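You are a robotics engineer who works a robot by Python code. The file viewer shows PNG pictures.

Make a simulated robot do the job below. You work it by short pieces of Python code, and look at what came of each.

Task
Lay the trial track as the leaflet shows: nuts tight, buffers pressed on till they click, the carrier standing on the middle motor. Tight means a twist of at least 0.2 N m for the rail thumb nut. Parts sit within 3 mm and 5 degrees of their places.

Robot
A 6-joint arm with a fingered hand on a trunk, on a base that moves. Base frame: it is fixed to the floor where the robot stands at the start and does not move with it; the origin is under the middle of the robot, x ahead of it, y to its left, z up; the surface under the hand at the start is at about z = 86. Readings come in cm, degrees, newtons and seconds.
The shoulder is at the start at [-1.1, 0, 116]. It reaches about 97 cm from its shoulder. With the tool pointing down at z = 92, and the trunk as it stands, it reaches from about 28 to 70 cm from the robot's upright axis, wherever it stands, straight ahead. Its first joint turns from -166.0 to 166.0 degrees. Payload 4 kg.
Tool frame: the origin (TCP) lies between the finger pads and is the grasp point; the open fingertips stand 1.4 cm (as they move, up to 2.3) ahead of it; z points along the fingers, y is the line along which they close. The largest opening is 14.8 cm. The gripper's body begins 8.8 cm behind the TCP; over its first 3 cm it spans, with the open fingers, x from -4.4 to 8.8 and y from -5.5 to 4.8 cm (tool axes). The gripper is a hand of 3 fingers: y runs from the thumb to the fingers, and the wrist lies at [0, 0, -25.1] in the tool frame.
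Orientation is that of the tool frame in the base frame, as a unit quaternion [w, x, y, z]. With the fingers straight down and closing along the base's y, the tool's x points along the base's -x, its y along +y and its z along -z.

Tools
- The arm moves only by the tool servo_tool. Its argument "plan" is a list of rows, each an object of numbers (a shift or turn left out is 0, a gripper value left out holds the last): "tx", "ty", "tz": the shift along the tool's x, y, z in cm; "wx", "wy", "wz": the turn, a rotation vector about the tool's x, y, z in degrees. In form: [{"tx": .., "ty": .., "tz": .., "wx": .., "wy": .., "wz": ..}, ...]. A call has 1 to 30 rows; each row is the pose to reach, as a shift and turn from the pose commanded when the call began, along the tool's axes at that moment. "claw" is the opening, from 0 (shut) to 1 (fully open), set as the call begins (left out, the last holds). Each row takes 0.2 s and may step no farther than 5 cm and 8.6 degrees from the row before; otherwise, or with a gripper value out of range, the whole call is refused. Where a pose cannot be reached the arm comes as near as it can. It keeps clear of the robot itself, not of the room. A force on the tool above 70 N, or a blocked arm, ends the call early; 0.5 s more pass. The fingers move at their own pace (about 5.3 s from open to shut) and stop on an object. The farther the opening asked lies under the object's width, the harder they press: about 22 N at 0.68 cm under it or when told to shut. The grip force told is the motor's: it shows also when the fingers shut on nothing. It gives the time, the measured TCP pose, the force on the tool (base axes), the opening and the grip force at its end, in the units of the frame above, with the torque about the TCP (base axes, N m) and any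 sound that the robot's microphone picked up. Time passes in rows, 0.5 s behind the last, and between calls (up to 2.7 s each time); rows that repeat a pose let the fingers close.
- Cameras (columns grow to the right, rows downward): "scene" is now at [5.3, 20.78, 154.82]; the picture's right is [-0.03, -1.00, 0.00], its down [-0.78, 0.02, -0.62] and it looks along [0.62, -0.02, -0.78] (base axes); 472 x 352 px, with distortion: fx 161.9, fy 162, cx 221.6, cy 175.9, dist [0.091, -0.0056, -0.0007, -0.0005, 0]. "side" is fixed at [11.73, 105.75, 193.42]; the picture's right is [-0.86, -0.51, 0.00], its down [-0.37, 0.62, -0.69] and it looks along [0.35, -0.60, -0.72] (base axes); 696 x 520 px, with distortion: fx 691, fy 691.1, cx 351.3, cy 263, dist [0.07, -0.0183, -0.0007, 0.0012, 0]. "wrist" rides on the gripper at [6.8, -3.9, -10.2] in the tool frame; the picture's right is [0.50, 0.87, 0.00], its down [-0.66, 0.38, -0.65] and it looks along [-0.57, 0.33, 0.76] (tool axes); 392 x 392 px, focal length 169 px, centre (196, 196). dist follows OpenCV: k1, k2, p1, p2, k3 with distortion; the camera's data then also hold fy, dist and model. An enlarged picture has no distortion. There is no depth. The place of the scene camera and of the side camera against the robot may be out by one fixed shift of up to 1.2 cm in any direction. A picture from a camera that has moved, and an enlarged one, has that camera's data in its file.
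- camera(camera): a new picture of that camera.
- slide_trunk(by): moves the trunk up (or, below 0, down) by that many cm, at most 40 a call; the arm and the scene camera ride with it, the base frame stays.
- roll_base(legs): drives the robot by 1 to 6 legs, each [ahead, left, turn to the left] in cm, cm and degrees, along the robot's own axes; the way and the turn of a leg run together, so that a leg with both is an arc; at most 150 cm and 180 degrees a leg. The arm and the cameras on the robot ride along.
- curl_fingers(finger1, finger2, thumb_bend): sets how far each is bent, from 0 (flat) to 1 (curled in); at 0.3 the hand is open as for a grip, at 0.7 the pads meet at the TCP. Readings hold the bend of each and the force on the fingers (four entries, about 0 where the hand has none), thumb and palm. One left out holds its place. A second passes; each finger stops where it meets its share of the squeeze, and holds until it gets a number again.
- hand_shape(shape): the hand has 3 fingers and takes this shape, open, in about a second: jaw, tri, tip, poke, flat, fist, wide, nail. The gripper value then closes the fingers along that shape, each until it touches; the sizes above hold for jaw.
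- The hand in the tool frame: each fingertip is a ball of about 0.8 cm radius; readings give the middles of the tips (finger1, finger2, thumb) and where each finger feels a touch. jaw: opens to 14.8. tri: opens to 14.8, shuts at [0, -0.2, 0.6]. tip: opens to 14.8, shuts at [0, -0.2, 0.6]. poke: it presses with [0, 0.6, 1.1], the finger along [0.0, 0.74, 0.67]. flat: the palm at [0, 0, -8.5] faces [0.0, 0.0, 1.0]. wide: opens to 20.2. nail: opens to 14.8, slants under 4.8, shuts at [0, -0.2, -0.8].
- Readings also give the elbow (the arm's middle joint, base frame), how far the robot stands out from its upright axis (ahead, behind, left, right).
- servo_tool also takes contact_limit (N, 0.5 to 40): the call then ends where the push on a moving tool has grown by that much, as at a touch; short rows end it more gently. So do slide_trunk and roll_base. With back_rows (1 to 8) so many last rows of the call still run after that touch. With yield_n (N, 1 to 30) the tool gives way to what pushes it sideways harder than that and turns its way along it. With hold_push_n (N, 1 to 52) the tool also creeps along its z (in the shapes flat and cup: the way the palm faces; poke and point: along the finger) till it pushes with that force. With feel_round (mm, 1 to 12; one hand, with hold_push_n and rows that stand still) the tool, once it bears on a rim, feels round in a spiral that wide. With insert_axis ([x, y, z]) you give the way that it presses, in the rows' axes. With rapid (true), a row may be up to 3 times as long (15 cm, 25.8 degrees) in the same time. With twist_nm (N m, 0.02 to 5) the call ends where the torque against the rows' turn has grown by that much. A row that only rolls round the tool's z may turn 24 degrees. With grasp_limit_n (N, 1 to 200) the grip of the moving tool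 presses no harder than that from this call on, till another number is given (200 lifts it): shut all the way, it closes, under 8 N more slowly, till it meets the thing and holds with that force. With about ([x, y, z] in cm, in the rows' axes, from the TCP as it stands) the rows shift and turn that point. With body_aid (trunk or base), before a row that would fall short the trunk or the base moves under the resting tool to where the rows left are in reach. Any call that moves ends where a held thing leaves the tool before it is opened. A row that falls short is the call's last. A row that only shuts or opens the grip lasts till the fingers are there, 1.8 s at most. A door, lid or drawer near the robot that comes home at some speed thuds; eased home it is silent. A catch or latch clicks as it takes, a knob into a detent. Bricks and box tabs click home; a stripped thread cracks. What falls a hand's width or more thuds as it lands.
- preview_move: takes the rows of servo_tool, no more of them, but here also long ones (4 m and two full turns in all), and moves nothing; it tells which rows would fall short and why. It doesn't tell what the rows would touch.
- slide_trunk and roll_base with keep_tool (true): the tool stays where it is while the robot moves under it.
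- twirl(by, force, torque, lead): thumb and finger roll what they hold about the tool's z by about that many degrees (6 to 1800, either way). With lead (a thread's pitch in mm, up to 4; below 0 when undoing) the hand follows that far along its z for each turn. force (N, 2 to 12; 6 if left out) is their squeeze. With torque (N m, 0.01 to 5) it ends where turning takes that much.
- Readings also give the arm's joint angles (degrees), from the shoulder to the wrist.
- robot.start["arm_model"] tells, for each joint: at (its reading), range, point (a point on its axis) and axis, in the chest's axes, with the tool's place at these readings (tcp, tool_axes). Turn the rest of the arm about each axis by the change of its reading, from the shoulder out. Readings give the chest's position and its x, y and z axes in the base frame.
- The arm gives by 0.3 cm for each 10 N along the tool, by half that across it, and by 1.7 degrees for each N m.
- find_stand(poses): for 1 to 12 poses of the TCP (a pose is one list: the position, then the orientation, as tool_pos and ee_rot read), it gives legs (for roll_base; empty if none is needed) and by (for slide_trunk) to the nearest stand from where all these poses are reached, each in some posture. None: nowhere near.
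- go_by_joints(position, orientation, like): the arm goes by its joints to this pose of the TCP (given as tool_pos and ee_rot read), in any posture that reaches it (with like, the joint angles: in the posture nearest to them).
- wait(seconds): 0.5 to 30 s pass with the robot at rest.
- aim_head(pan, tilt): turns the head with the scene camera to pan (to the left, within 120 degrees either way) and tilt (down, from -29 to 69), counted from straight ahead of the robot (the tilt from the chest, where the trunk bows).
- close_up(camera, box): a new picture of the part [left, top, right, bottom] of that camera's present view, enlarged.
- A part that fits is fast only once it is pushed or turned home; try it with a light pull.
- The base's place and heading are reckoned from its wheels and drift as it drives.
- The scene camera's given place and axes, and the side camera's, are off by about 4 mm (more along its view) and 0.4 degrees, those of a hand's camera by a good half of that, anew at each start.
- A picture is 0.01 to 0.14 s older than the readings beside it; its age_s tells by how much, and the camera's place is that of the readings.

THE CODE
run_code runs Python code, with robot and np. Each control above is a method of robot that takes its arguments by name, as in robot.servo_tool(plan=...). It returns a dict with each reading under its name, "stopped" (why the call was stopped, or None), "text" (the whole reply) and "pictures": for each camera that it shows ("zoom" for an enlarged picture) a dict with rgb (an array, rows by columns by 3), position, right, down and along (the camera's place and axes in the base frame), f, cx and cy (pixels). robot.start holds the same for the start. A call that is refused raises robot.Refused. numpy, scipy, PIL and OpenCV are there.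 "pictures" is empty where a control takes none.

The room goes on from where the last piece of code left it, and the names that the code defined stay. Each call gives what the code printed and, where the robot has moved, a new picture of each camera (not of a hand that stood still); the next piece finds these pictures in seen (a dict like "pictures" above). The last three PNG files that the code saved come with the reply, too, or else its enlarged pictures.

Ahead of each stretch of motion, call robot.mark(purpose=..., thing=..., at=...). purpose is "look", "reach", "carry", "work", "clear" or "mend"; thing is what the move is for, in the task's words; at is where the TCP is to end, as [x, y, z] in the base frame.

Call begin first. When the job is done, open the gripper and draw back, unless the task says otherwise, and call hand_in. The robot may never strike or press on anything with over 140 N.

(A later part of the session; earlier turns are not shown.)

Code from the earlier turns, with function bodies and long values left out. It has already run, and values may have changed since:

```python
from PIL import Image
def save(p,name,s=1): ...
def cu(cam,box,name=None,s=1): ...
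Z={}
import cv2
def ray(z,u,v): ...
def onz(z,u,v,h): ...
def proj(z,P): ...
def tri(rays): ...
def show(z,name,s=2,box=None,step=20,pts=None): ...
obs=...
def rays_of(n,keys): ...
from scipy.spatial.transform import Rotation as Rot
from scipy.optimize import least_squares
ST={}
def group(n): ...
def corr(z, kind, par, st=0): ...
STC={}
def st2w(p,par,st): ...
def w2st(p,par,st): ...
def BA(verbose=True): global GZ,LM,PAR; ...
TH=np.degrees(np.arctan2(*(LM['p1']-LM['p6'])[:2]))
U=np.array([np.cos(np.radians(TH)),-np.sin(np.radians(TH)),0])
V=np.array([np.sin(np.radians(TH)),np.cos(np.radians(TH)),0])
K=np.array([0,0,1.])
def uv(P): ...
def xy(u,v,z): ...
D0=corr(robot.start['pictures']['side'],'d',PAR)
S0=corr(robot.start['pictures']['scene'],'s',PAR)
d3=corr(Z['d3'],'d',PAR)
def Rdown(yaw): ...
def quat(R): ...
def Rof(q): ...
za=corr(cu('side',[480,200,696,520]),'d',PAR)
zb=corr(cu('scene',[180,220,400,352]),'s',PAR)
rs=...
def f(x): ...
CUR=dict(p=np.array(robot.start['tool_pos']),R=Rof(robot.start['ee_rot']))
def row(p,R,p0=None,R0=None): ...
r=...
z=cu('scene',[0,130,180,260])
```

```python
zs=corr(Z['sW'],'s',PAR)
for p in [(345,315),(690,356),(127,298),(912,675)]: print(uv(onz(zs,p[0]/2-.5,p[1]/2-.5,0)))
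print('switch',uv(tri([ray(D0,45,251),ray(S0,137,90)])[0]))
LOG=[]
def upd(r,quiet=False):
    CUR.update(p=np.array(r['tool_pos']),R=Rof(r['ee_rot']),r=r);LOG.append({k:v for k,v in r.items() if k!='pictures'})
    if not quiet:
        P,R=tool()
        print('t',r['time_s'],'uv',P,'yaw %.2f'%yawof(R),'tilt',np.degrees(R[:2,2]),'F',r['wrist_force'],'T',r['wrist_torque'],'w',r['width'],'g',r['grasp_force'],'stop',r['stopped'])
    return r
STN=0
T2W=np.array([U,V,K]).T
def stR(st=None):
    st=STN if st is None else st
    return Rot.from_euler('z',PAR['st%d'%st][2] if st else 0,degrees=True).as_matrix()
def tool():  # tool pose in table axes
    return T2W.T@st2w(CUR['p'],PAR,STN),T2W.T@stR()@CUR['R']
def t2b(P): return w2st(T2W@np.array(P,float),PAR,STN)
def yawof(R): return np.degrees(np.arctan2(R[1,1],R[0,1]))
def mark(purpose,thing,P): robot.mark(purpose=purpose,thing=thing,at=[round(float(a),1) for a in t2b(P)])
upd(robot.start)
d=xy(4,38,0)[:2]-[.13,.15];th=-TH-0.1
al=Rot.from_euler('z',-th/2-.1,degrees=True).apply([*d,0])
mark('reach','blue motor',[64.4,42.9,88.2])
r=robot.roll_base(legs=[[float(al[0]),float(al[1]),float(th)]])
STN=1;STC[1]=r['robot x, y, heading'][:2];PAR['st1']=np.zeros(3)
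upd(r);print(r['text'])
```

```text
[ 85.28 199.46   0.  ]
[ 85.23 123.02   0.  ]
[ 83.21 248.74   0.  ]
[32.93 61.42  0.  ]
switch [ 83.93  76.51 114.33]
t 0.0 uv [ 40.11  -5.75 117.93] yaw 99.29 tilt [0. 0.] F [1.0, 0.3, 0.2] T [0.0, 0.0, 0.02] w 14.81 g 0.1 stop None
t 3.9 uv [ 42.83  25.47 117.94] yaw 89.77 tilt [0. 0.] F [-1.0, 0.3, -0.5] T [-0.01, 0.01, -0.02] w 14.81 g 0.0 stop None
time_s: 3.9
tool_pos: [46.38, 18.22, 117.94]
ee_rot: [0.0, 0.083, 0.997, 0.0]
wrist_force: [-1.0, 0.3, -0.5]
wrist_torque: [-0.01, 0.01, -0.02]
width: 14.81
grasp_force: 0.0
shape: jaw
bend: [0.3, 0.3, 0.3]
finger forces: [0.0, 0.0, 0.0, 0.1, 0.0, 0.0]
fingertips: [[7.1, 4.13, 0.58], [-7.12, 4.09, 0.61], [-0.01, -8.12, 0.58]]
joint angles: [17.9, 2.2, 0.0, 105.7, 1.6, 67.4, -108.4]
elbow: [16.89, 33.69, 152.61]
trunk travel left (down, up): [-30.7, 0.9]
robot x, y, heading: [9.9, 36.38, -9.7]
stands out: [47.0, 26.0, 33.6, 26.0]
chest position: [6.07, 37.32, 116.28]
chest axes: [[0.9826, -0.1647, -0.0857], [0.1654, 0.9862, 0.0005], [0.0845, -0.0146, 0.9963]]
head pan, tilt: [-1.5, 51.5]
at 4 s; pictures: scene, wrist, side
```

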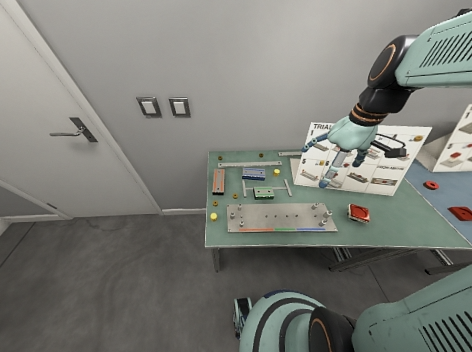

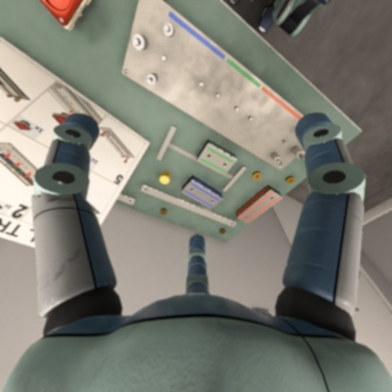

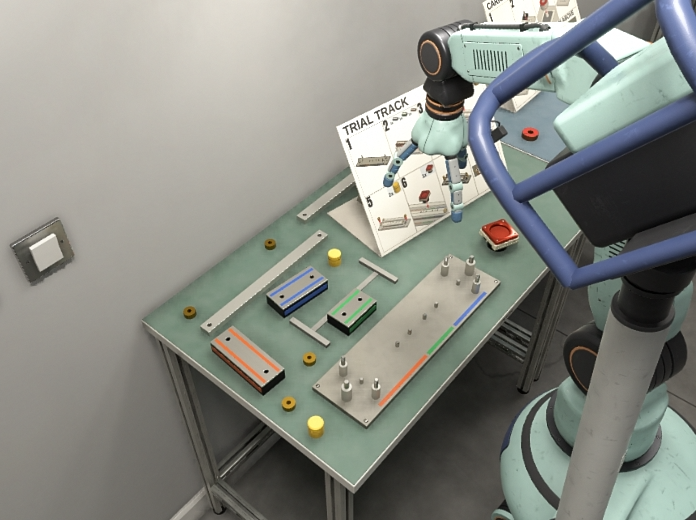

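```python
from scipy.ndimage import map_coordinates, gaussian_filter
def ccam(z,kind,st=None): return corr(z,kind,PAR,STN if st is None else st)
CAMN=dict(w='wrist',s='scene',d='side')
def projd(z,P):
    p=proj(z,P)
    if z.get('dist') is None: return p
    k1,k2,p1,p2,k3=z['dist'];x=(p[...,0]-z['cx'])/z['f'];y=(p[...,1]-z['cy'])/z['fy'];r2=x*x+y*y;g=1+k1*r2+k2*r2*r2
    return np.stack([z['cx']+z['f']*(x*g+2*p1*x*y+p2*(r2+2*x*x)),z['cy']+z['fy']*(y*g+p1*(r2+2*y*y)+2*p2*x*y)],-1)
def full(kind): return robot.camera(camera=CAMN[kind])['pictures'][CAMN[kind]]
def zoomon(kind,Pw,fl=None,margin=6,strict=False):
    fl=full(kind) if fl is None else fl;c=ccam(fl,kind);Pw=np.atleast_2d(Pw)
    if np.min((Pw-c['position'])@c['along'])<2: return None
    p=projd(c,Pw);H,W=fl['rgb'].shape[:2]
    if strict and (p.min()<3 or p[:,0].max()>W-4 or p[:,1].max()>H-4): return None
    lo=p.min(0)-margin;hi=p.max(0)+margin;m=(lo+hi)/2;s=min(1,max((hi-lo)[0]/W,(hi-lo)[1]/H,1/6.));h=np.array([W,H])*s/2
    m=np.clip(m,h,np.array([W,H])-h)
    return cu(CAMN[kind],[int(round(a)) for a in (*(m-h),*(m+h))])
HUE=dict(O=lambda r,g,b:(r-g)/(r+g+b+1),G=lambda r,g,b:(g-r)/(r+g+b+1),B=lambda r,g,b:(b-r)/(r+g+b+1))
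LIN=dict(O=[1,-1,0],G=[-1,1,0],B=[-1,0,1])
def quadfit(z,c,Q,col,search=0.6):
    im=np.asarray(z['rgb']).astype(float);S=gaussian_filter(im@np.array(LIN[col],float),0.6)
    p=proj(c,Q);sc=c['f']/((Q.mean(0)-c['position'])@c['along'])
    a,b=np.meshgrid(np.linspace(.03,.97,14),np.linspace(.03,.97,14));a=a.ravel()[:,None];b=b.ravel()[:,None]
    ins=(p[0]*(1-a)+p[1]*a)*(1-b)+(p[3]*(1-a)+p[2]*a)*b
    cen=p.mean(0);outs=[]
    for i in range(4):
        A,B=p[i],p[(i+1)%4];n=np.array([(B-A)[1],-(B-A)[0]]);n/=np.linalg.norm(n);n*=np.sign(n@(A-cen))
        outs+=[A+(B-A)*t+n*max(2,.08*sc) for t in np.linspace(.1,.9,8)]
    outs=np.array(outs);sm=lambda q:map_coordinates(S,[q[...,1],q[...,0]],order=1,mode='nearest')
    g=np.linspace(-search*sc,search*sc,25);sh=np.stack(np.meshgrid(g,g),-1).reshape(-1,1,2)
    score=sm(ins+sh).mean(1)-sm(outs+sh).mean(1);k=score.argmax()
    if score[k]<18: return None
    p=p+sh[k];p0=p.copy();vin=np.median(sm(ins+sh[k]))
    if np.percentile(sm(ins+sh[k]),30)<vin-0.5*score[k]: return None
    for it in range(2):
        L=[];cen=p.mean(0)
        for i in range(4):
            A,B=p[i],p[(i+1)%4];ln=np.linalg.norm(B-A);n=np.array([(B-A)[1],-(B-A)[0]])/ln;n*=np.sign(n@(A-cen))
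            long=ln>1.5*sc;t=np.linspace(.06,.94,40) if long else np.linspace(.3,.7,7);w=max(3,.15*sc);s=np.arange(-w,w+.01,.25)
            pr=sm(A+(B-A)*t[:,None,None]+n*s[None,:,None]);gr=np.maximum(-np.diff(pr,axis=1),0);gr=np.maximum(gr-.4*gr.max(1,keepdims=True),0)+1e-9
            off=(gr*(s[:-1]+.125)).sum(1)/gr.sum(1)
            co=np.polyfit(t,off,1) if long else [0,np.median(off)]
            if np.std(off-np.polyval(co,t))>max(.5,.02*sc): return None
            A2=A+n*co[1];B2=B+n*(co[0]+co[1]);L.append(np.cross([*A2,1],[*B2,1]))
        q=np.array([np.cross(L[i-1],L[i]) for i in range(4)]);p=q[:,:2]/q[:,2:]
    if np.abs(p-p0).max()>max(3,.25*sc): return None
    return p
def q3(k,pts,h): c=ccam(Z[k],'d');return [onz(c,a/1.6-.5,b/1.6-.5,h) for a,b in pts]
QD={'cO':('O',q3('dA',[(621,588),(645,603),(1013,209),(989,194)],87)),
'cG':('G',q3('dA',[(1004,179),(1028,193)],87)+q3('dB',[(552,653),(529,640)],87)),
'cB':('B',q3('dB',[(542,626),(565,639),(808,379),(786,366)],87)),
'bS1':('B',q3('dD',[(108,518),(122,529),(433,326),(420,316)],88.77)),'bS2':('B',q3('dD',[(186,588),(199,599),(511,390),(499,379)],88.77)),
'gS1':('G',q3('dD',[(564,657),(580,667),(775,488),(760,479)],88.77)),'gS2':('G',q3('dD',[(660,720),(676,730),(871,548),(855,539)],88.77)),
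'oS1':('O',q3('dC',[(353,395),(371,382),(762,718),(744,734)],88.77)),'oS2':('O',q3('dC',[(462,316),(479,303),(871,630),(853,645)],88.77))}
QD={k:(c,np.array(Q)) for k,(c,Q) in QD.items()}
def quadnow(n):
    Q=QD[n][1].copy()
    if n+'a' in LM:
        Q[:2]+=LM[n+'a']-Q[:2].mean(0);Q[2:]+=LM[n+'b']-Q[2:].mean(0)
    return Q
def survey(kind,tag,which=None,search=.6):
    fl=full(kind);o={}
    for n in (which or QD):
        Q=quadnow(n);z=zoomon(kind,Q,fl,strict=True,margin=8)
        if z is None: continue
        p=quadfit(z,ccam(z,kind),Q,QD[n][0],search)
        if p is None: continue
        fv=dict(w=600,s=800,d=3000)[kind]
        p=(p-[z['cx'],z['cy']])/z['f']*fv+.5
        o[n+'a']=tuple(p[:2].mean(0));o[n+'b']=tuple(p[2:].mean(0))
    k=kind+tag
    if o:
        Z[k]={a:fl[a] for a in('position','right','down','along')};Z[k].update(f=fv,cx=0,cy=0);obs[k]=(1,o);ST[k]=STN
    print(k,[n[:-1] for n in o if n[-1]=='a'])
survey('d','1');survey('s','1',search=1);survey('w','1',search=1)
BA()
for n in QD: print(n,uv(LM[n+'a']),uv(LM[n+'b']))
```

```text
d1 ['cO', 'cG', 'cB', 'bS1', 'bS2', 'gS1', 'gS2', 'oS1', 'oS2']
s1 ['cO', 'cB', 'bS1', 'bS2', 'gS1', 'gS2', 'oS1', 'oS2']
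w1 ['cB', 'bS1', 'bS2', 'gS1', 'gS2', 'oS1', 'oS2']
{'d': [0.17, -0.04, -0.4, 0.38, -0.08, 0.05], 's': [0.18, -0.06, 0.14, -0.11, -0.03, 0.28], 'w': [0.03, 0.02, 0.15, 0.02, -0.04, 0.08], 'shift': [0.2, 0.6, 0.53], 'st1': [-0.17, -0.01, 0.41]}
{'buf': np.float64(88.61), 'car': np.float64(89.99), 'lfBL': np.float64(85.98), 'motor': np.float64(88.63), 'nut': np.float64(86.88), 'pin': np.float64(88.06), 'plate': np.float64(86.82), 'post': np.float64(91.86), 'rail': np.float64(87.06), 'screw': np.float64(87.0), 'stud': np.float64(92.08), 'table': np.float64(85.71)} sd z 0.29 sd xy [0.29 0.27] sd w [0.15 0.14 0.24 0.1  0.11 0.11]
{'dA': 0.03, 'dB': 0.02, 'sA': 0.08, 'sB': 0.05, 'wA': 0.04, 'dC': 0.02, 'dD': 0.02, 'sC': 0.11, 'sD': 0.09, 'dE': 0.01, 'd3': 0.01, 's1': 0.02, 'dF': 0.01, 'sF': 0.04, 'wF': 0.01, 'd1': 0.01, 'w1': 0.02}
cO [34.28 51.17 86.82] [34.25 36.73 86.82]
cG [34.26 36.13 86.82] [34.25 27.71 86.82]
cB [34.23 27.13 86.82] [34.21 15.69 86.82]
bS1 [66.67 45.98 88.63] [65.19 34.75 88.63]
bS2 [63.3  46.42 88.63] [61.82 35.2  88.63]
gS1 [53.76 41.7  88.63] [53.74 33.39 88.63]
gS2 [50.36 41.7  88.63] [50.34 33.39 88.63]
oS1 [66.99 60.61 88.63] [52.69 61.54 88.63]
oS2 [66.77 57.22 88.63] [52.46 58.15 88.63]
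at 4 s; pictures: 082_zoom.png, 083_zoom.png, 084_zoom.png
```

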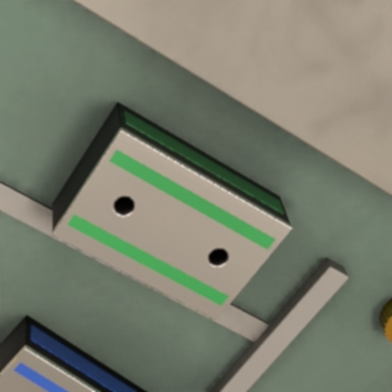

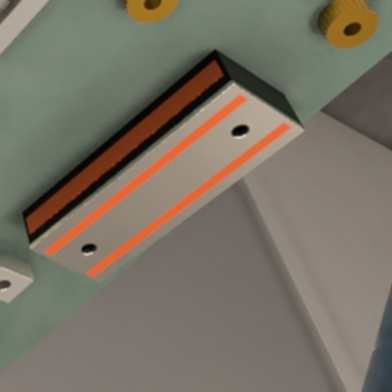

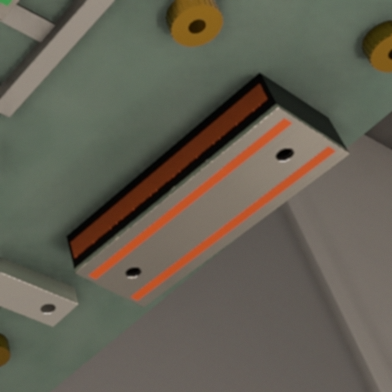

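```python
def Rt(yaw,tilt=(0,0)):  # tilt: lean of the tool's z toward +u,+v in degrees
    return Rot.from_rotvec(np.radians([tilt[1],-tilt[0],0])).as_matrix()@Rdown(yaw)
def decomp(R):
    z=R[:,2];ax=np.cross(-K,z);a=np.arcsin(min(1,np.linalg.norm(ax)));rv=ax/(np.linalg.norm(ax)+1e-12)*a
    return yawof(Rot.from_rotvec(-rv).as_matrix()@R),np.degrees([-rv[1],rv[0]])
def rounded(pts,rad):
    pts=[np.array(p,float) for p in pts];out=[pts[0]]
    for a,b,c in zip(pts,pts[1:],pts[2:]):
        r1=min(rad,np.linalg.norm(a-b)*.5);r2=min(rad,np.linalg.norm(c-b)*.5)
        A=b+(a-b)/np.linalg.norm(a-b)*r1;C=b+(c-b)/np.linalg.norm(c-b)*r2
        out+=[(1-t)**2*A+2*t*(1-t)*b+t*t*C for t in np.linspace(0,1,12)]
    return np.array(out+[pts[-1]])
def mkplan(pts,yaw=None,tilt=(0,0),step=3.,rad=5,turn=(0,1),n=None,dstep=7.8):
    P0,R0=tool();y0,t0=decomp(R0);yaw=y0 if yaw is None else yaw
    C=rounded([P0,*pts],rad);s=np.r_[0,np.cumsum(np.linalg.norm(np.diff(C,axis=0),axis=1))]+np.arange(len(C))*1e-9
    for N in range(n or 1,200):
        t=np.linspace(0,1,N+1);tm=(t[1:]+t[:-1])/2;vel=np.minimum(1,np.minimum(tm,1-tm)/.17+.1);f=np.r_[0,np.cumsum(vel)];f/=f[-1]
        PP=np.array([np.interp(f*s[-1],s,C[:,i]) for i in range(3)]).T
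        g=np.clip((f-turn[0])/(turn[1]-turn[0]),0,1)
        ang=np.hypot(yaw-y0,np.linalg.norm(np.array(tilt)-t0))
        if np.diff(f).max()*s[-1]<=step and np.diff(g).max()*ang<=dstep: break
    return [row(p,Rt(y0+(yaw-y0)*a,t0+(np.array(tilt)-t0)*a),P0,R0) for p,a in zip(PP[1:],g[1:])]
def go(pts,yaw=None,tilt=(0,0),step=3.,rad=5,turn=(0,1),n=None,dstep=7.8,check=True,**kw):
    pl=mkplan(pts,yaw,tilt,step,rad,turn,n,dstep)
    assert len(pl)<=30,len(pl)
    if check:
        t=robot.preview_move(plan=pl)['text']; assert t.startswith('every row'),t
    return upd(robot.servo_tool(plan=pl,**kw))
def still(n=2,**kw): return upd(robot.servo_tool(plan=[dict(tx=0.)]*n,**kw))
def motorpose(m):
    a=(uv(LM[m+'S1a'])+uv(LM[m+'S2a']))/2;b=(uv(LM[m+'S1b'])+uv(LM[m+'S2b']))/2
    d=(b-a)/np.linalg.norm(b-a);return (a+b)/2,d
c,d=motorpose('b');yaw=np.degrees(np.arctan2(d[1],d[0]));G=c-d*(5.9-3.3);print(c,yaw,G)
mark('reach','blue motor',[G[0],G[1],88])
r=go([[G[0],G[1],102],[G[0],G[1],94]],yaw=yaw,rad=10,claw=0.57);print(r['text'])
survey('w','2');BA()
for m in 'bgo': print(m,motorpose(m))
show(full('w'),'a.png',2,step=0)
```

```text
[64.24 40.59 88.63] -97.52181337959645 [64.59 43.17 88.63]
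Traceback (most recent call last):
  File "code16", line 35, in <module>
    r=go([[G[0],G[1],102],[G[0],G[1],94]],yaw=yaw,rad=10,claw=0.57);print(r['text'])
  File "code16", line 27, in go
    t=robot.preview_move(plan=pl)['text']; assert t.startswith('every row'),t
                                                  ~~~~~~~~~~~~^^^^^^^^^^^^^
AssertionError: would fall short: row 26, 27, 28 (row 26: joint 6 at its end (1 is at the shoulder); short by 0.3 cm and 89.0 degrees; another posture of the arm reaches the last pose; with body_aid the robot looks for a place from which the rows are in reach)
fingertips at the last pose, as now bent (base frame): [[76.4, 25.8, 93.4], [62.9, 30.0, 93.4], [73.3, 39.6, 93.4]]
at 4 s; pictures: scene, wrist, side
```

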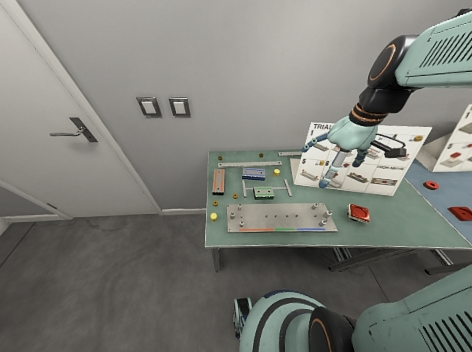

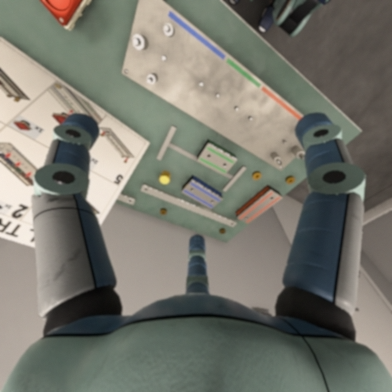

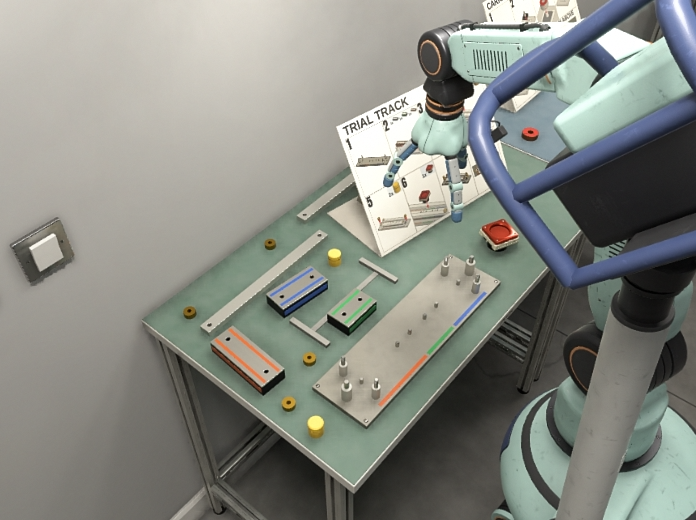

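```python
_mk=mkplan
def mkplan(*a,**k):
    pl=_mk(*a,**k);prev=np.zeros(3)
    for r_ in pl:
        w=np.array([r_['wx'],r_['wy'],r_['wz']]);n=np.linalg.norm(w)
        if n>90 and np.linalg.norm(w*(n-360)/n-prev)<np.linalg.norm(w-prev): w=w*(n-360)/n
        r_.update(wx=float(w[0]),wy=float(w[1]),wz=float(w[2]));prev=w
    return pl
r=go([[G[0],G[1],102],[G[0],G[1],94]],yaw=yaw,rad=10,claw=0.57);print(r['text'])
survey('w','2');BA()
for m in 'bgo': print(m,motorpose(m))
show(full('w'),'a.png',2,step=0)
```

```text
t 9.8 uv [64.61 43.25 93.87] yaw -97.79 tilt [ 0.   -0.11] F [-0.5, 0.5, 0.1] T [-0.01, -0.01, 0.02] w 8.39 g 0.0 stop None
time_s: 9.8
tool_pos: [70.89, 31.82, 93.87]
ee_rot: [0.001, 0.988, -0.152, 0.0]
wrist_force: [-0.5, 0.5, 0.1]
wrist_torque: [-0.01, -0.01, 0.02]
width: 8.39
grasp_force: 0.0
shape: jaw
bend: [0.47, 0.47, 0.47]
finger forces: [0.0, 0.0, 0.0, 0.1, 0.1, 0.0]
fingertips: [[4.33, 2.5, 0.55], [-4.27, 2.54, 0.6], [0.0, -4.99, 0.6]]
joint angles: [-5.0, 47.0, 0.0, 73.9, -0.6, 54.2, 103.1]
elbow: [40.61, 34.18, 136.16]
joints allow a turn about the tool's z of: [70.0, -270.0]
trunk travel left (down, up): [-30.7, 0.9]
robot x, y, heading: [9.91, 36.41, -9.7]
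stands out: [70.7, 26.0, 33.7, 26.0]
chest position: [6.12, 37.35, 116.34]
chest axes: [[0.9826, -0.1648, -0.0858], [0.1654, 0.9862, 0.0], [0.0846, -0.0142, 0.9963]]
head pan, tilt: [-1.5, 51.5]
w2 ['bS1', 'bS2']
{'d': [0.17, -0.1, -0.29, 0.38, -0.06, 0.08], 's': [0.24, -0.06, 0.16, -0.11, -0.0, 0.31], 'w': [-0.13, -0.03, 0.05, 0.03, -0.08, 0.11], 'shift': [0.19, 0.48, 0.59], 'st1': [-0.14, -0.03, 0.41]}
{'buf': np.float64(88.68), 'car': np.float64(90.05), 'lfBL': np.float64(86.04), 'motor': np.float64(88.69), 'nut': np.float64(86.94), 'pin': np.float64(88.13), 'plate': np.float64(86.88), 'post': np.float64(91.93), 'rail': np.float64(87.13), 'screw': np.float64(87.07), 'stud': np.float64(92.14), 'table': np.float64(85.77)} sd z 0.2 sd xy [0.11 0.11] sd w [0.07 0.13 0.16 0.09 0.11 0.11]
{'dA': 0.03, 'dB': 0.02, 'sA': 0.08, 'sB': 0.05, 'wA': 0.04, 'dC': 0.02, 'dD': 0.02, 'sC': 0.11, 'sD': 0.09, 'dE': 0.01, 'd3': 0.01, 's1': 0.02, 'dF': 0.01, 'sF': 0.04, 'wF': 0.01, 'd1': 0.01, 'w1': 0.02, 'w2': 0.01}
b (array([64.29, 40.35, 88.69]), array([-0.13, -0.99,  0.  ]))
g (array([52.09, 37.31, 88.69]), array([-0., -1.,  0.]))
o (array([59.78, 59.14, 88.69]), array([-1.  ,  0.07,  0.  ]))
at 10 s; pictures: scene, wrist, side, a.png
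```

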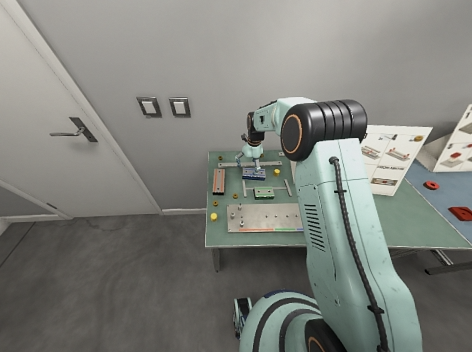

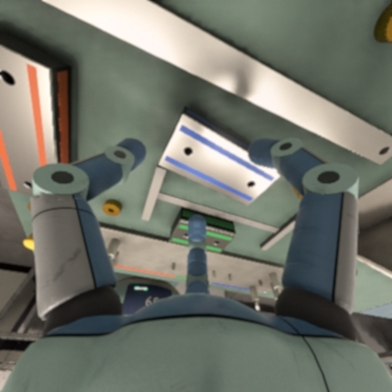

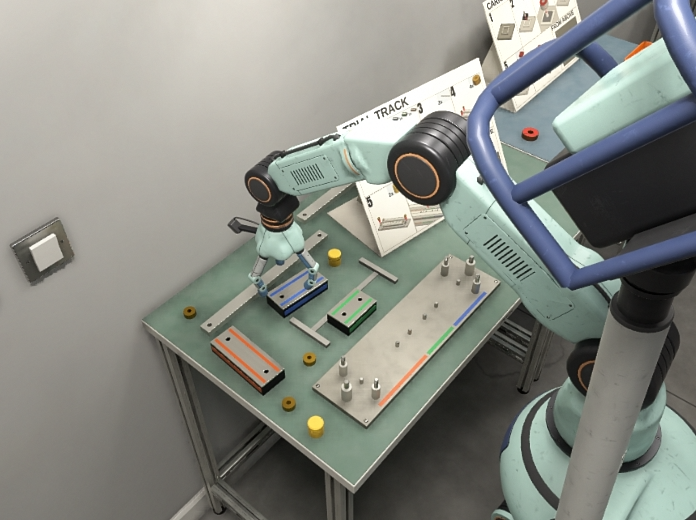

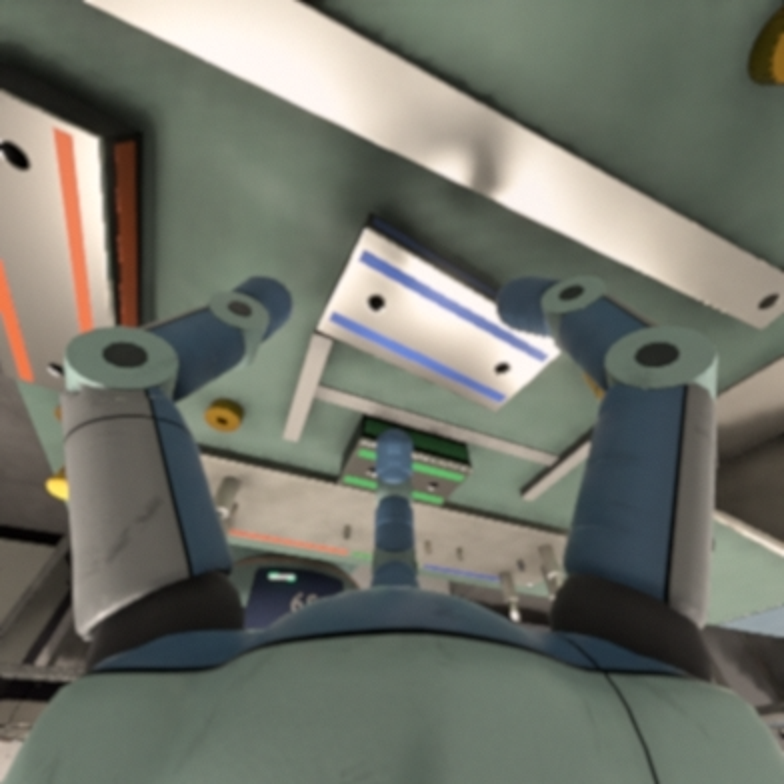

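```python
def ortho(z,c,C,half=2.,res=.01):
    # top view on the plane through C (table axes): rows = -u, cols = -v
    g=np.arange(-half,half+1e-9,res);A,B=np.meshgrid(g,g,indexing='ij')
    P=(np.array(C)+np.stack([-A,-B,0*A],-1))@T2W.T
    p=proj(c,P.reshape(-1,3)).reshape(*A.shape,2).astype(np.float32)
    return cv2.remap(np.asarray(z['rgb']).astype(np.uint8),p[...,0],p[...,1],cv2.INTER_CUBIC)
def circfit(z,c,C,rad,search=.4,rtol=.08,arc=None):
    res=.01;half=rad+search+.3;O=ortho(z,c,C,half,res);I=cv2.GaussianBlur(O.astype(np.float32),(0,0),1.5);m=half/res
    th=np.radians(np.arange(0,360,5.) if arc is None else np.arange(arc[0],arc[1],4.));dv=np.c_[-np.cos(th),-np.sin(th)]
    sm=lambda q:np.stack([map_coordinates(I[...,k],[q[...,0],q[...,1]],order=1,mode='nearest') for k in range(3)],-1)
    best=np.array([m,m,rad/res])
    for sp,st,rs in((search/res,3,np.arange(-rtol/res,rtol/res+.1,3)),(3,.5,np.arange(-2,2.1,1))):
        g=np.arange(-sp,sp+.01,st);cand=best+np.stack(np.meshgrid(g,g,rs),-1).reshape(-1,3)
        q=cand[:,None,:2]+cand[:,None,2:]*dv
        e=np.sqrt(np.linalg.norm(sm(q+2*dv)-sm(q-2*dv),axis=-1)).mean(1);best=cand[e.argmax()]
    O=O.copy()
    for q in best[:2]+best[2]*dv[::2]: cv2.circle(O,(int(round(q[1])),int(round(q[0]))),1,(255,0,255),-1)
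    return np.array(C)+[-(best[0]-m)*res,-(best[1]-m)*res,0],best[2]*res,O
def mosaic(ims,name='b.png',s=240):
    Image.fromarray(np.hstack([cv2.resize(i,(s,s),interpolation=cv2.INTER_AREA) for i in ims])).save(name)
def circ(kind,C,rad,**k):
    z=zoomon(kind,[xy(*(np.array(C)+[a,b,0])) for a in(-rad-.5,rad+.5) for b in(-rad-.5,rad+.5)]);return circfit(z,ccam(z,kind),C,rad,**k)
def addcirc(key,items,name='b.png',**k):
    kind=key[0];ims=[]
    if key not in obs:
        fl=full(kind);Z[key]={a:fl[a] for a in('position','right','down','along')};Z[key].update(f=dict(w=600,s=800,d=3000)[kind],cx=0,cy=0);obs[key]=(1,{});ST[key]=STN
    for n,rad in items.items():
        C,r_,O=circ(kind,uv(LM[n]),rad,**k);ims.append(O);print(n,C,'d',C-uv(LM[n]),'r %.2f'%r_)
        obs[key][1][n]=tuple(proj(ccam(Z[key],kind),xy(*C))+.5)
    mosaic(ims,name)
addcirc('w2',dict(r1R=.48,oF=.48,bL=.48,bR=.48,nC=.42))
show(cu('side',[220,200,340,320]),'a.png',1.4,step=0)
```

```text
r1R [72.09 24.7  87.13] d [ 0.05 -0.02  0.  ] r 0.48
oF [65.27 58.78 88.69] d [-0.    0.01  0.  ] r 0.46
bL [64.82 44.32 88.69] d [-0.  0.  0.] r 0.47
bR [63.78 36.37 88.69] d [-0.02 -0.02  0.  ] r 0.47
nC [51.28 51.13 86.94] d [ 0.05 -0.05  0.  ] r 0.42
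at 10 s; pictures: b.png, a.png
```

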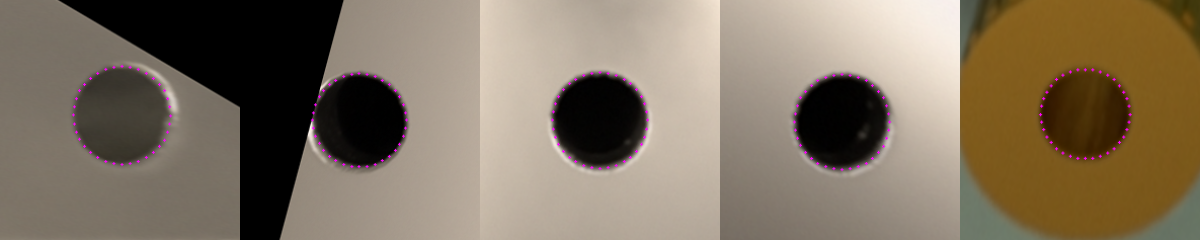

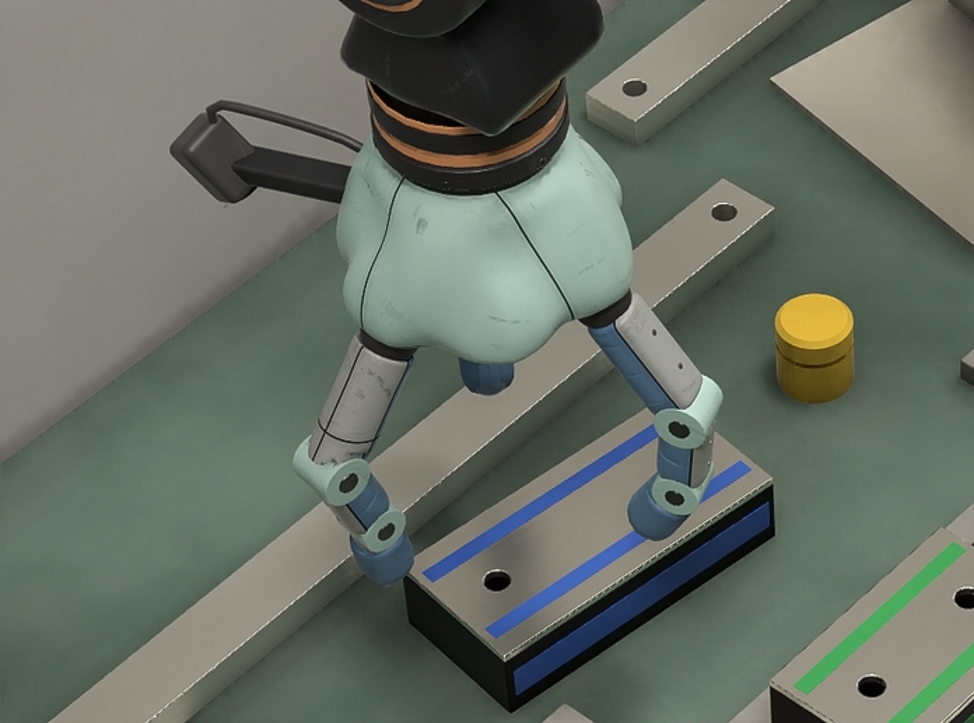

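```python
BA()
c,d=motorpose('b');yaw=np.degrees(np.arctan2(d[1],d[0]));G=c-d*(5.9-3.3);print(c,yaw,G)
r=go([[G[0],G[1],88.15]],yaw=yaw,step=1.5)
r=still(1,claw=0);print(r['text'])
show(full('w'),'a.png',2,step=0)
```

```text
{'d': [0.21, -0.12, -0.27, 0.37, -0.09, 0.08], 's': [0.22, -0.06, 0.2, -0.1, 0.01, 0.3], 'w': [-0.1, -0.04, 0.03, -0.01, -0.12, 0.1], 'shift': [0.18, 0.46, 0.6], 'st1': [-0.15, -0.03, 0.41]}
{'buf': np.float64(88.7), 'car': np.float64(90.06), 'lfBL': np.float64(86.06), 'motor': np.float64(88.72), 'nut': np.float64(86.94), 'pin': np.float64(88.15), 'plate': np.float64(86.91), 'post': np.float64(91.95), 'rail': np.float64(87.13), 'screw': np.float64(87.09), 'stud': np.float64(92.17), 'table': np.float64(85.79)} sd z 0.19 sd xy [0.11 0.11] sd w [0.06 0.13 0.15 0.08 0.09 0.1 ]
{'dA': 0.03, 'dB': 0.02, 'sA': 0.08, 'sB': 0.05, 'wA': 0.04, 'dC': 0.02, 'dD': 0.03, 'sC': 0.11, 'sD': 0.1, 'dE': 0.01, 'd3': 0.01, 's1': 0.02, 'dF': 0.01, 'sF': 0.04, 'wF': 0.01, 'd1': 0.02, 'w1': 0.02, 'w2': 0.01}
[64.29 40.34 88.72] -97.51795450302565 [64.63 42.92 88.72]
t 11.2 uv [64.69 42.89 88.36] yaw -97.55 tilt [ 0.12 -0.11] F [0.3, 0.5, 0.6] T [-0.01, 0.0, 0.0] w 8.39 g 0.0 stop None
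t 13.6 uv [64.61 42.85 88.3 ] yaw -97.55 tilt [ 0.12 -0.23] F [-0.3, 0.8, 0.0] T [-0.04, 0.01, 0.0] w 5.83 g 22.1 stop None
time_s: 13.6
tool_pos: [70.8, 31.45, 88.3]
ee_rot: [0.002, 0.989, -0.15, 0.001]
wrist_force: [-0.3, 0.8, 0.0]
mean force: [0.14, 0.76, 0.07]
wrist_torque: [-0.04, 0.01, 0.0]
width: 5.83
grasp_force: 22.1
shape: jaw
bend: [0.54, 0.54, 0.55]
finger forces: [16.6, 17.0, 0.1, 0.1, 17.0, 0.1]
fingertips: [[3.25, 1.78, 0.53], [-3.26, 1.82, 0.45], [-0.03, -3.52, 0.44]]
touch: [[2.79, 1.83, 0.44], [-2.75, 1.82, 0.5], [-0.02, -2.97, 0.46]]
joint angles: [-4.7, 52.1, 0.0, 74.3, -0.7, 48.8, 102.8]
elbow: [42.78, 33.75, 133.36]
joints allow a turn about the tool's z of: [70.0, -270.0]
trunk travel left (down, up): [-30.7, 0.9]
robot x, y, heading: [9.91, 36.41, -9.7]
stands out: [70.6, 26.0, 33.7, 26.0]
chest position: [6.14, 37.36, 116.34]
chest axes: [[0.9826, -0.1648, -0.086], [0.1654, 0.9862, -0.0001], [0.0848, -0.0141, 0.9963]]
head pan, tilt: [-1.5, 51.5]
at 14 s; pictures: scene, wrist, side, a.png
```

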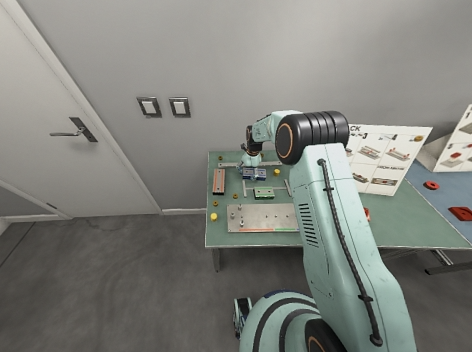

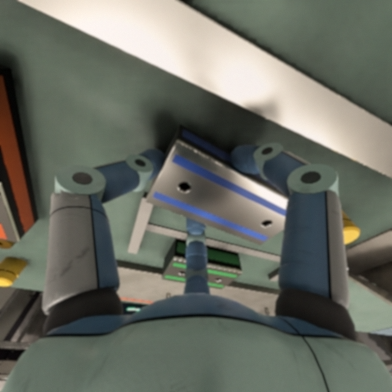

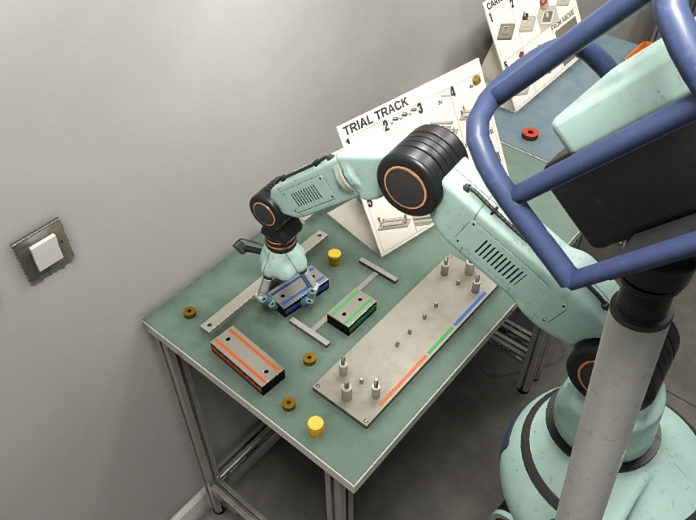

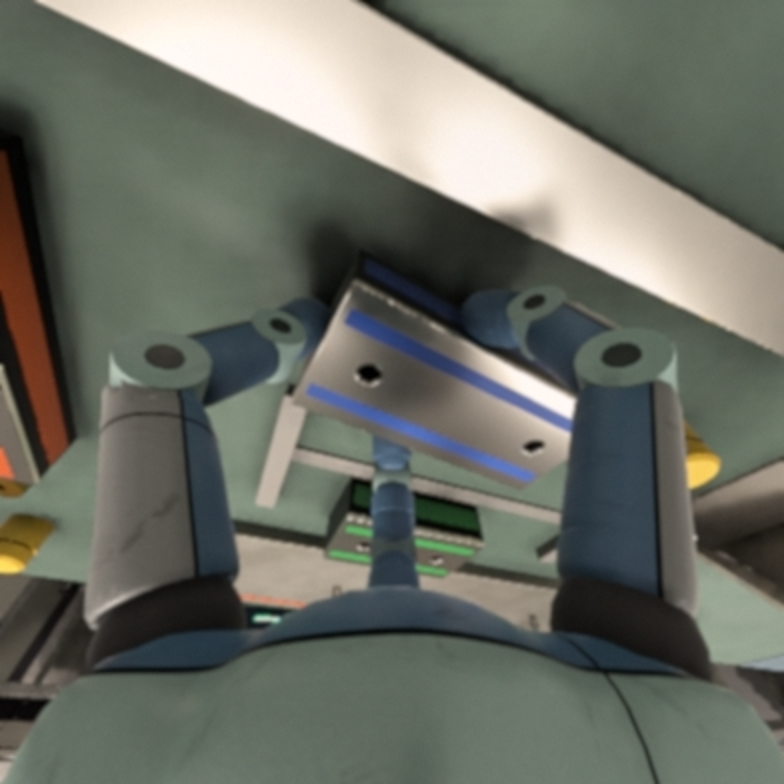

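```python
def seg(A,B,N,w,n): return [(np.array(A,float)+(np.array(B,float)-A)*t,np.array(N,float),np.array(B,float)-A,w) for t in (np.arange(n)+.5)/n]
def cir(C,r,w,n=24): return [(np.array(C,float)+r*np.array([np.cos(a),np.sin(a),0]),np.array([np.cos(a),np.sin(a),0]),np.array([-np.sin(a),np.cos(a),0]),w) for a in np.arange(n)*2*np.pi/n]
MOT=dict(b=(11.8,8.,'B'),g=(8.8,5.,'G'),o=(14.8,11.,'O'))
def motormodel(m):  # origin: middle of the top; y along the length
    L,h,col=MOT[m];l=(L-.5)/2;w=LIN[col];M=[]
    for x in(-1.7,1.7):
        for s in(-1,1):
            M+=seg([x+s*.35,-l+.2,0],[x+s*.35,l-.2,0],[s,0,0],w,20)+seg([x-.2,s*l,0],[x+.2,s*l,0],[0,s,0],w,5)
    for s in(-1,1): M+=cir([0,s*h/2,0],.465,[-.5,-.5,-.5])
    return M
def shots(kinds,M,C,R,pad=.6):
    P=np.array([m[0] for m in M])@R.T+C;out=[]
    for k in kinds:
        z=zoomon(k,P@T2W.T,margin=8 if k=='w' else 5)
        if z is not None: out.append((k,z,ccam(z,k)))
    return out
def fitpose(M,C,R,cams,searches=(.4,.2,.1,.06),name='a.png',prior=(1,1,1,10,10,10),thr=5,wt=dict(w=1,d=.6,s=.3),s=None):
    P=np.array([m[0] for m in M]);N=np.array([m[1] for m in M]);Tn=np.array([m[2]/np.linalg.norm(m[2]) for m in M])
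    Wc=np.array([m[3] if m[3] is not None else [0,0,0] for m in M],float);uns=np.array([m[3] is None for m in M])
    ims=[cv2.GaussianBlur(np.asarray(z['rgb']).astype(np.float32),(0,0),.8) for k,z,c in cams]
    C=np.array(C,float);x=np.zeros(6)
    W=lambda Q,x:(Q@(Rot.from_rotvec(np.radians(x[3:])).as_matrix()@R).T+C+x[:3])@T2W.T
    for se in searches:
        E=[]
        for (k,z,c),I in zip(cams,ims):
            p=proj(c,W(P,x));t=proj(c,W(P+.01*Tn,x))-p;n=np.c_[t[:,1],-t[:,0]];n/=np.linalg.norm(n,axis=1)[:,None]
            dn=((proj(c,W(P+.01*N,x))-p)*n).sum(1)*100;n*=np.sign(dn)[:,None];sc=c['f']/((W(P,x)-c['position'])@c['along'])
            w=np.maximum(2.5,se*sc*.8);S=np.linspace(-1,1,61)[None,:]*w[:,None];q=p[:,None,:]+S[...,None]*n[:,None,:]
            sm=lambda q:np.stack([map_coordinates(I[...,j],[q[...,1],q[...,0]],order=1,mode='nearest') for j in range(3)],-1)
            D=sm(q-n[:,None,:])-sm(q+n[:,None,:]);g=np.where(uns[:,None],np.linalg.norm(D,axis=-1)*.6,(D*Wc[:,None,:]).sum(-1))
            j=(g*(1-.4*np.linspace(-1,1,61)**2)).argmax(1);ii=np.arange(len(P));gm=g[ii,j]
            ww=np.maximum(g-.6*gm[:,None],0)*(np.abs(S-S[ii,j][:,None])<2.5)+1e-9;off=(ww*S).sum(1)/ww.sum(1)
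            ok=(gm>thr)&(j>0)&(j<60)&(p.min(1)>2)&(p[:,0]<I.shape[1]-3)&(p[:,1]<I.shape[0]-3)
            E.append((c,ok,(p+n*off[:,None])[ok],n[ok],sc[ok]/wt[k]))
        f=lambda x:np.concatenate([((proj(c,W(P[ok],x))-e)*n).sum(1)/sc/.02 for c,ok,e,n,sc in E if ok.any()])
        fs=max(.7,se*8)
        def fr(x):
            e=f(x);return np.r_[np.sign(e)*fs*np.sqrt(np.log1p((e/fs)**2)),x/np.array(prior)]
        x=least_squares(fr,x).x
    e=f(x);out=[]
    for (k,z,c) in cams:
        sz=s or (560/z['rgb'].shape[0]);O=cv2.resize(np.asarray(z['rgb']).astype(np.uint8),None,fx=sz,fy=sz,interpolation=cv2.INTER_CUBIC)
        for q in (proj(c,W(P,x))+.5)*sz-.5: cv2.circle(O,(int(round(q[0])),int(round(q[1]))),1,(255,0,255),-1)
        out.append(O)
    if name: Image.fromarray(np.hstack(out)).save(name)
    Rn=Rot.from_rotvec(np.radians(x[3:])).as_matrix()@R
    print(''.join(k for k,_,_ in cams),'C',C+x[:3],'rot',np.degrees(Rot.from_matrix(Rn).as_rotvec()),'inl',int((abs(e)<1).sum()),'/',len(P)*len(cams))
    return C+x[:3],Rn
Rz=lambda a:Rot.from_euler('z',a,degrees=True).as_matrix()
def refine():  # finer tool orientation from the hand camera's data
    z=full('w');Rc=np.array([z['right'],z['down'],z['along']]).T;u_,_,v_=np.linalg.svd(Rc);CUR['R']=u_@v_@RTC.T
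    return z
z=robot.start['pictures']['wrist'];Rc=np.array([z['right'],z['down'],z['along']]).T;u_,_,v_=np.linalg.svd(Rc);RTC=Rof(robot.start['ee_rot']).T@u_@v_
def sethold(C,R):
    global HOLD
    P,Rr=tool();HOLD=(Rr.T@(C-P),Rr.T@R);print('in hand',HOLD[0])
def held():
    P,Rr=tool();return P+Rr@HOLD[0],Rr@HOLD[1]
M=motormodel('b');C,R=c,Rz(yaw+90)
C,R=fitpose(M,C,R,shots('w',M,C,R));sethold(C,R)
pins=np.array([uv(LM['p%d'%i]) for i in range(1,7)]);print(pins)
def toolfor(C,R):
    Rr=R@HOLD[1].T;return np.array(C)-Rr@HOLD[0],Rr
tb=(pins[4]+pins[5])/2;P,Rr=toolfor([tb[0],tb[1],96],np.eye(3));print(P,decomp(Rr))
mark('carry','blue motor',[P[0],P[1],89.4])
P0=tool()[0]
r=go([[P0[0],P0[1],96.5],[P[0],P[1],96.0]],yaw=decomp(Rr)[0],rad=4,turn=(.2,1))
C,R=held();cams=shots('wd',M,C,R)
fitpose(M,C,R,cams[1:],name='b.png');C,R=fitpose(M,C,R,cams[:1]);sethold(C,R)
```

```text
w C [64.18 40.11 88.8 ] rot [-0.48 -0.71 -7.24] inl 65 / 148
in hand [-0.07  2.78 -0.49]
[[40.   49.23 88.15]
 [39.97 38.24 88.15]
 [39.96 34.24 88.15]
 [39.95 29.24 88.15]
 [39.93 25.24 88.15]
 [39.94 17.24 88.15]]
[40.01 24.02 95.52] (np.float64(-90.30336960624696), array([-0.59,  0.22]))
t 17.1 uv [40.1  23.68 95.92] yaw -90.29 tilt [-0.17  0.68] F [-0.5, 0.0, -5.8] T [0.18, -0.04, -0.01] w 5.6 g 22.0 stop None
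d C [40.   20.58 96.25] rot [ 4.77  2.28 -1.33] inl 47 / 148
w C [40.41 20.94 96.8 ] rot [ 6.16 -5.42 -0.27] inl 59 / 148
in hand [ 0.32  2.72 -0.91]
at 17 s; pictures: scene, wrist, side, b.png, a.png
```

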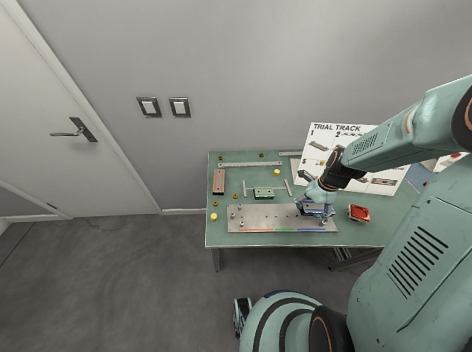

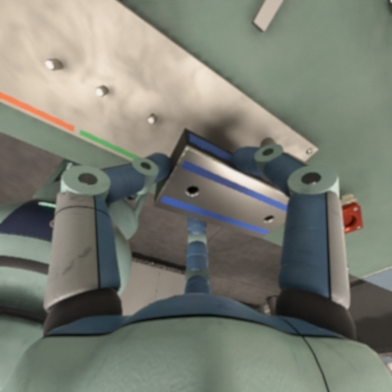

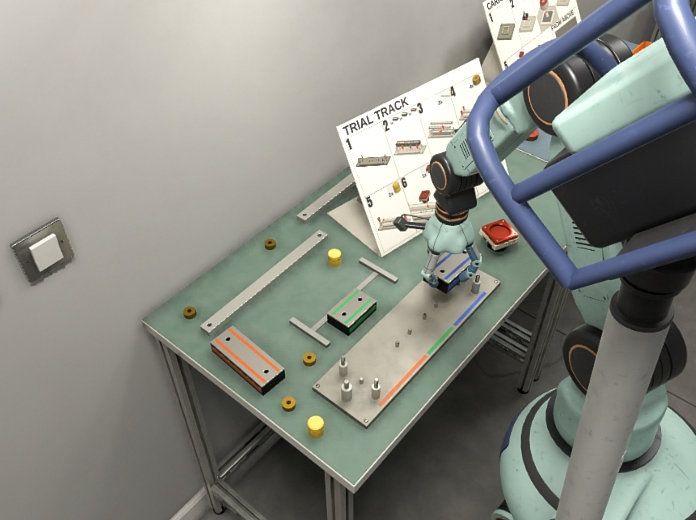

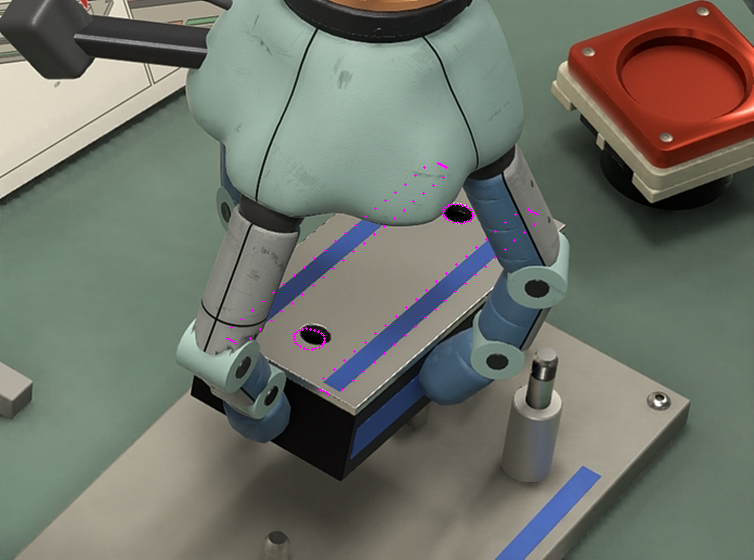

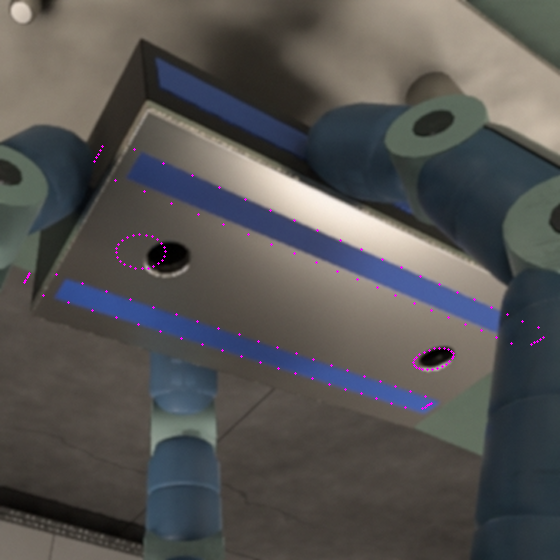

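```python
print(r['text'])
for n in QD: Q=QD[n][1];print(n,np.linalg.norm(Q[0]-Q[1]).round(2),np.linalg.norm(Q[2]-Q[3]).round(2),np.linalg.norm(LM[n+'a']-LM[n+'b']).round(2))
def motormodel(m):
    L,h,col=MOT[m];l=(L-.46)/2;w=LIN[col];M=[]
    for x in(-1.7,1.7):
        for s in(-1,1):
            M+=seg([x+s*.255,-l+.2,0],[x+s*.255,l-.2,0],[s,0,0],w,20)+seg([x-.17,s*l,0],[x+.17,s*l,0],[0,s,0],w,5)
    for s in(-1,1): M+=cir([0,s*h/2,0],.465,[-.5,-.5,-.5])
    return M
def pnp(C,R,data):
    def f(x):
        Rn=Rot.from_rotvec(np.radians(x[3:])).as_matrix()@R
        return np.concatenate([(proj(c,T2W@(Rn@np.array(P,float)+C+x[:3]))-((np.array(p)+.5)*z['rgb'].shape[0]/560-.5)) for (k,z,c),P,p in data]+[x*[.3,.3,.3,.03,.03,.03]])
    r=least_squares(f,np.zeros(6));x=r.x;print(np.abs(r.fun).max());return C+x[:3],Rot.from_rotvec(np.radians(x[3:])).as_matrix()@R
w_,d_=cams
C,R=pnp(C,R,[(w_,[0,4,0],(168,258)),(w_,[0,-4,0],(435,357)),(w_,[1.7,5.67,0],(135,164)),(w_,[-1.7,5.67,0],(62,290)),(w_,[-1.7,-5.67,0],(430,407)),(d_,[0,4,0],(314,335)),(d_,[0,-4,0],(459,213))])
M=motormodel('b')
fitpose(M,C,R,cams[1:],searches=(.15,.08));fitpose(M,C,R,cams[:1],searches=(.15,.08));C,R=fitpose(M,C,R,cams,searches=(.15,.08));sethold(C,R)
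addcirc('w3',dict(p2=.26,p3=.26,p4=.26),search=.25,rtol=.03)
```

```text
time_s: 17.1
tool_pos: [43.41, 16.68, 95.92]
ee_rot: [-0.006, 0.996, -0.087, -0.001]
wrist_force: [-0.5, 0.0, -5.8]
wrist_torque: [0.18, -0.04, -0.01]
width: 5.6
grasp_force: 22.0
shape: jaw
bend: [0.54, 0.54, 0.56]
finger forces: [21.6, 21.6, 0.1, 0.0, 9.0, 0.0]
fingertips: [[3.35, 1.91, 0.61], [-3.37, 1.92, 0.58], [0.06, -3.06, 0.44]]
touch: [[2.8, 1.94, 0.58], [-2.86, 1.96, 0.56], [-0.02, -2.44, 0.47]]
joint angles: [21.4, 19.5, 0.0, 124.8, 4.4, 31.6, 65.3]
elbow: [25.78, 28.08, 148.83]
joints allow a turn about the tool's z of: [100.0, -240.0]
trunk travel left (down, up): [-30.7, 0.9]
robot x, y, heading: [9.91, 36.41, -9.7]
stands out: [45.6, 26.0, 33.6, 26.0]
chest position: [6.14, 37.34, 116.34]
chest axes: [[0.9826, -0.1648, -0.0859], [0.1654, 0.9862, 0.0001], [0.0847, -0.0143, 0.9963]]
head pan, tilt: [-1.5, 51.5]
cO 0.66 0.7 14.44
cG 0.69 0.68 8.42
cB 0.68 0.69 11.42
bS1 0.58 0.55 11.3
bS2 0.55 0.55 11.32
gS1 0.56 0.53 8.31
gS2 0.54 0.54 8.3
oS1 0.55 0.58 14.33
oS2 0.55 0.57 14.33
3.3510183535088345
d C [39.89 20.59 96.41] rot [ 6.81  0.97 -0.11] inl 76 / 148
w C [40.09 20.17 96.16] rot [ 6.25 -0.32 -0.18] inl 70 / 148
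wd C [40.03 20.17 96.07] rot [ 6.43  0.43 -0.29] inl 99 / 296
in hand [-0.06  3.51 -0.19]
p2 [39.86 38.17 88.15] d [-0.1  -0.07  0.  ] r 0.28
p3 [39.86 34.15 88.15] d [-0.1  -0.09  0.  ] r 0.29
p4 [39.86 29.14 88.15] d [-0.09 -0.11  0.  ] r 0.29
at 17 s; pictures: a.png, b.png
```

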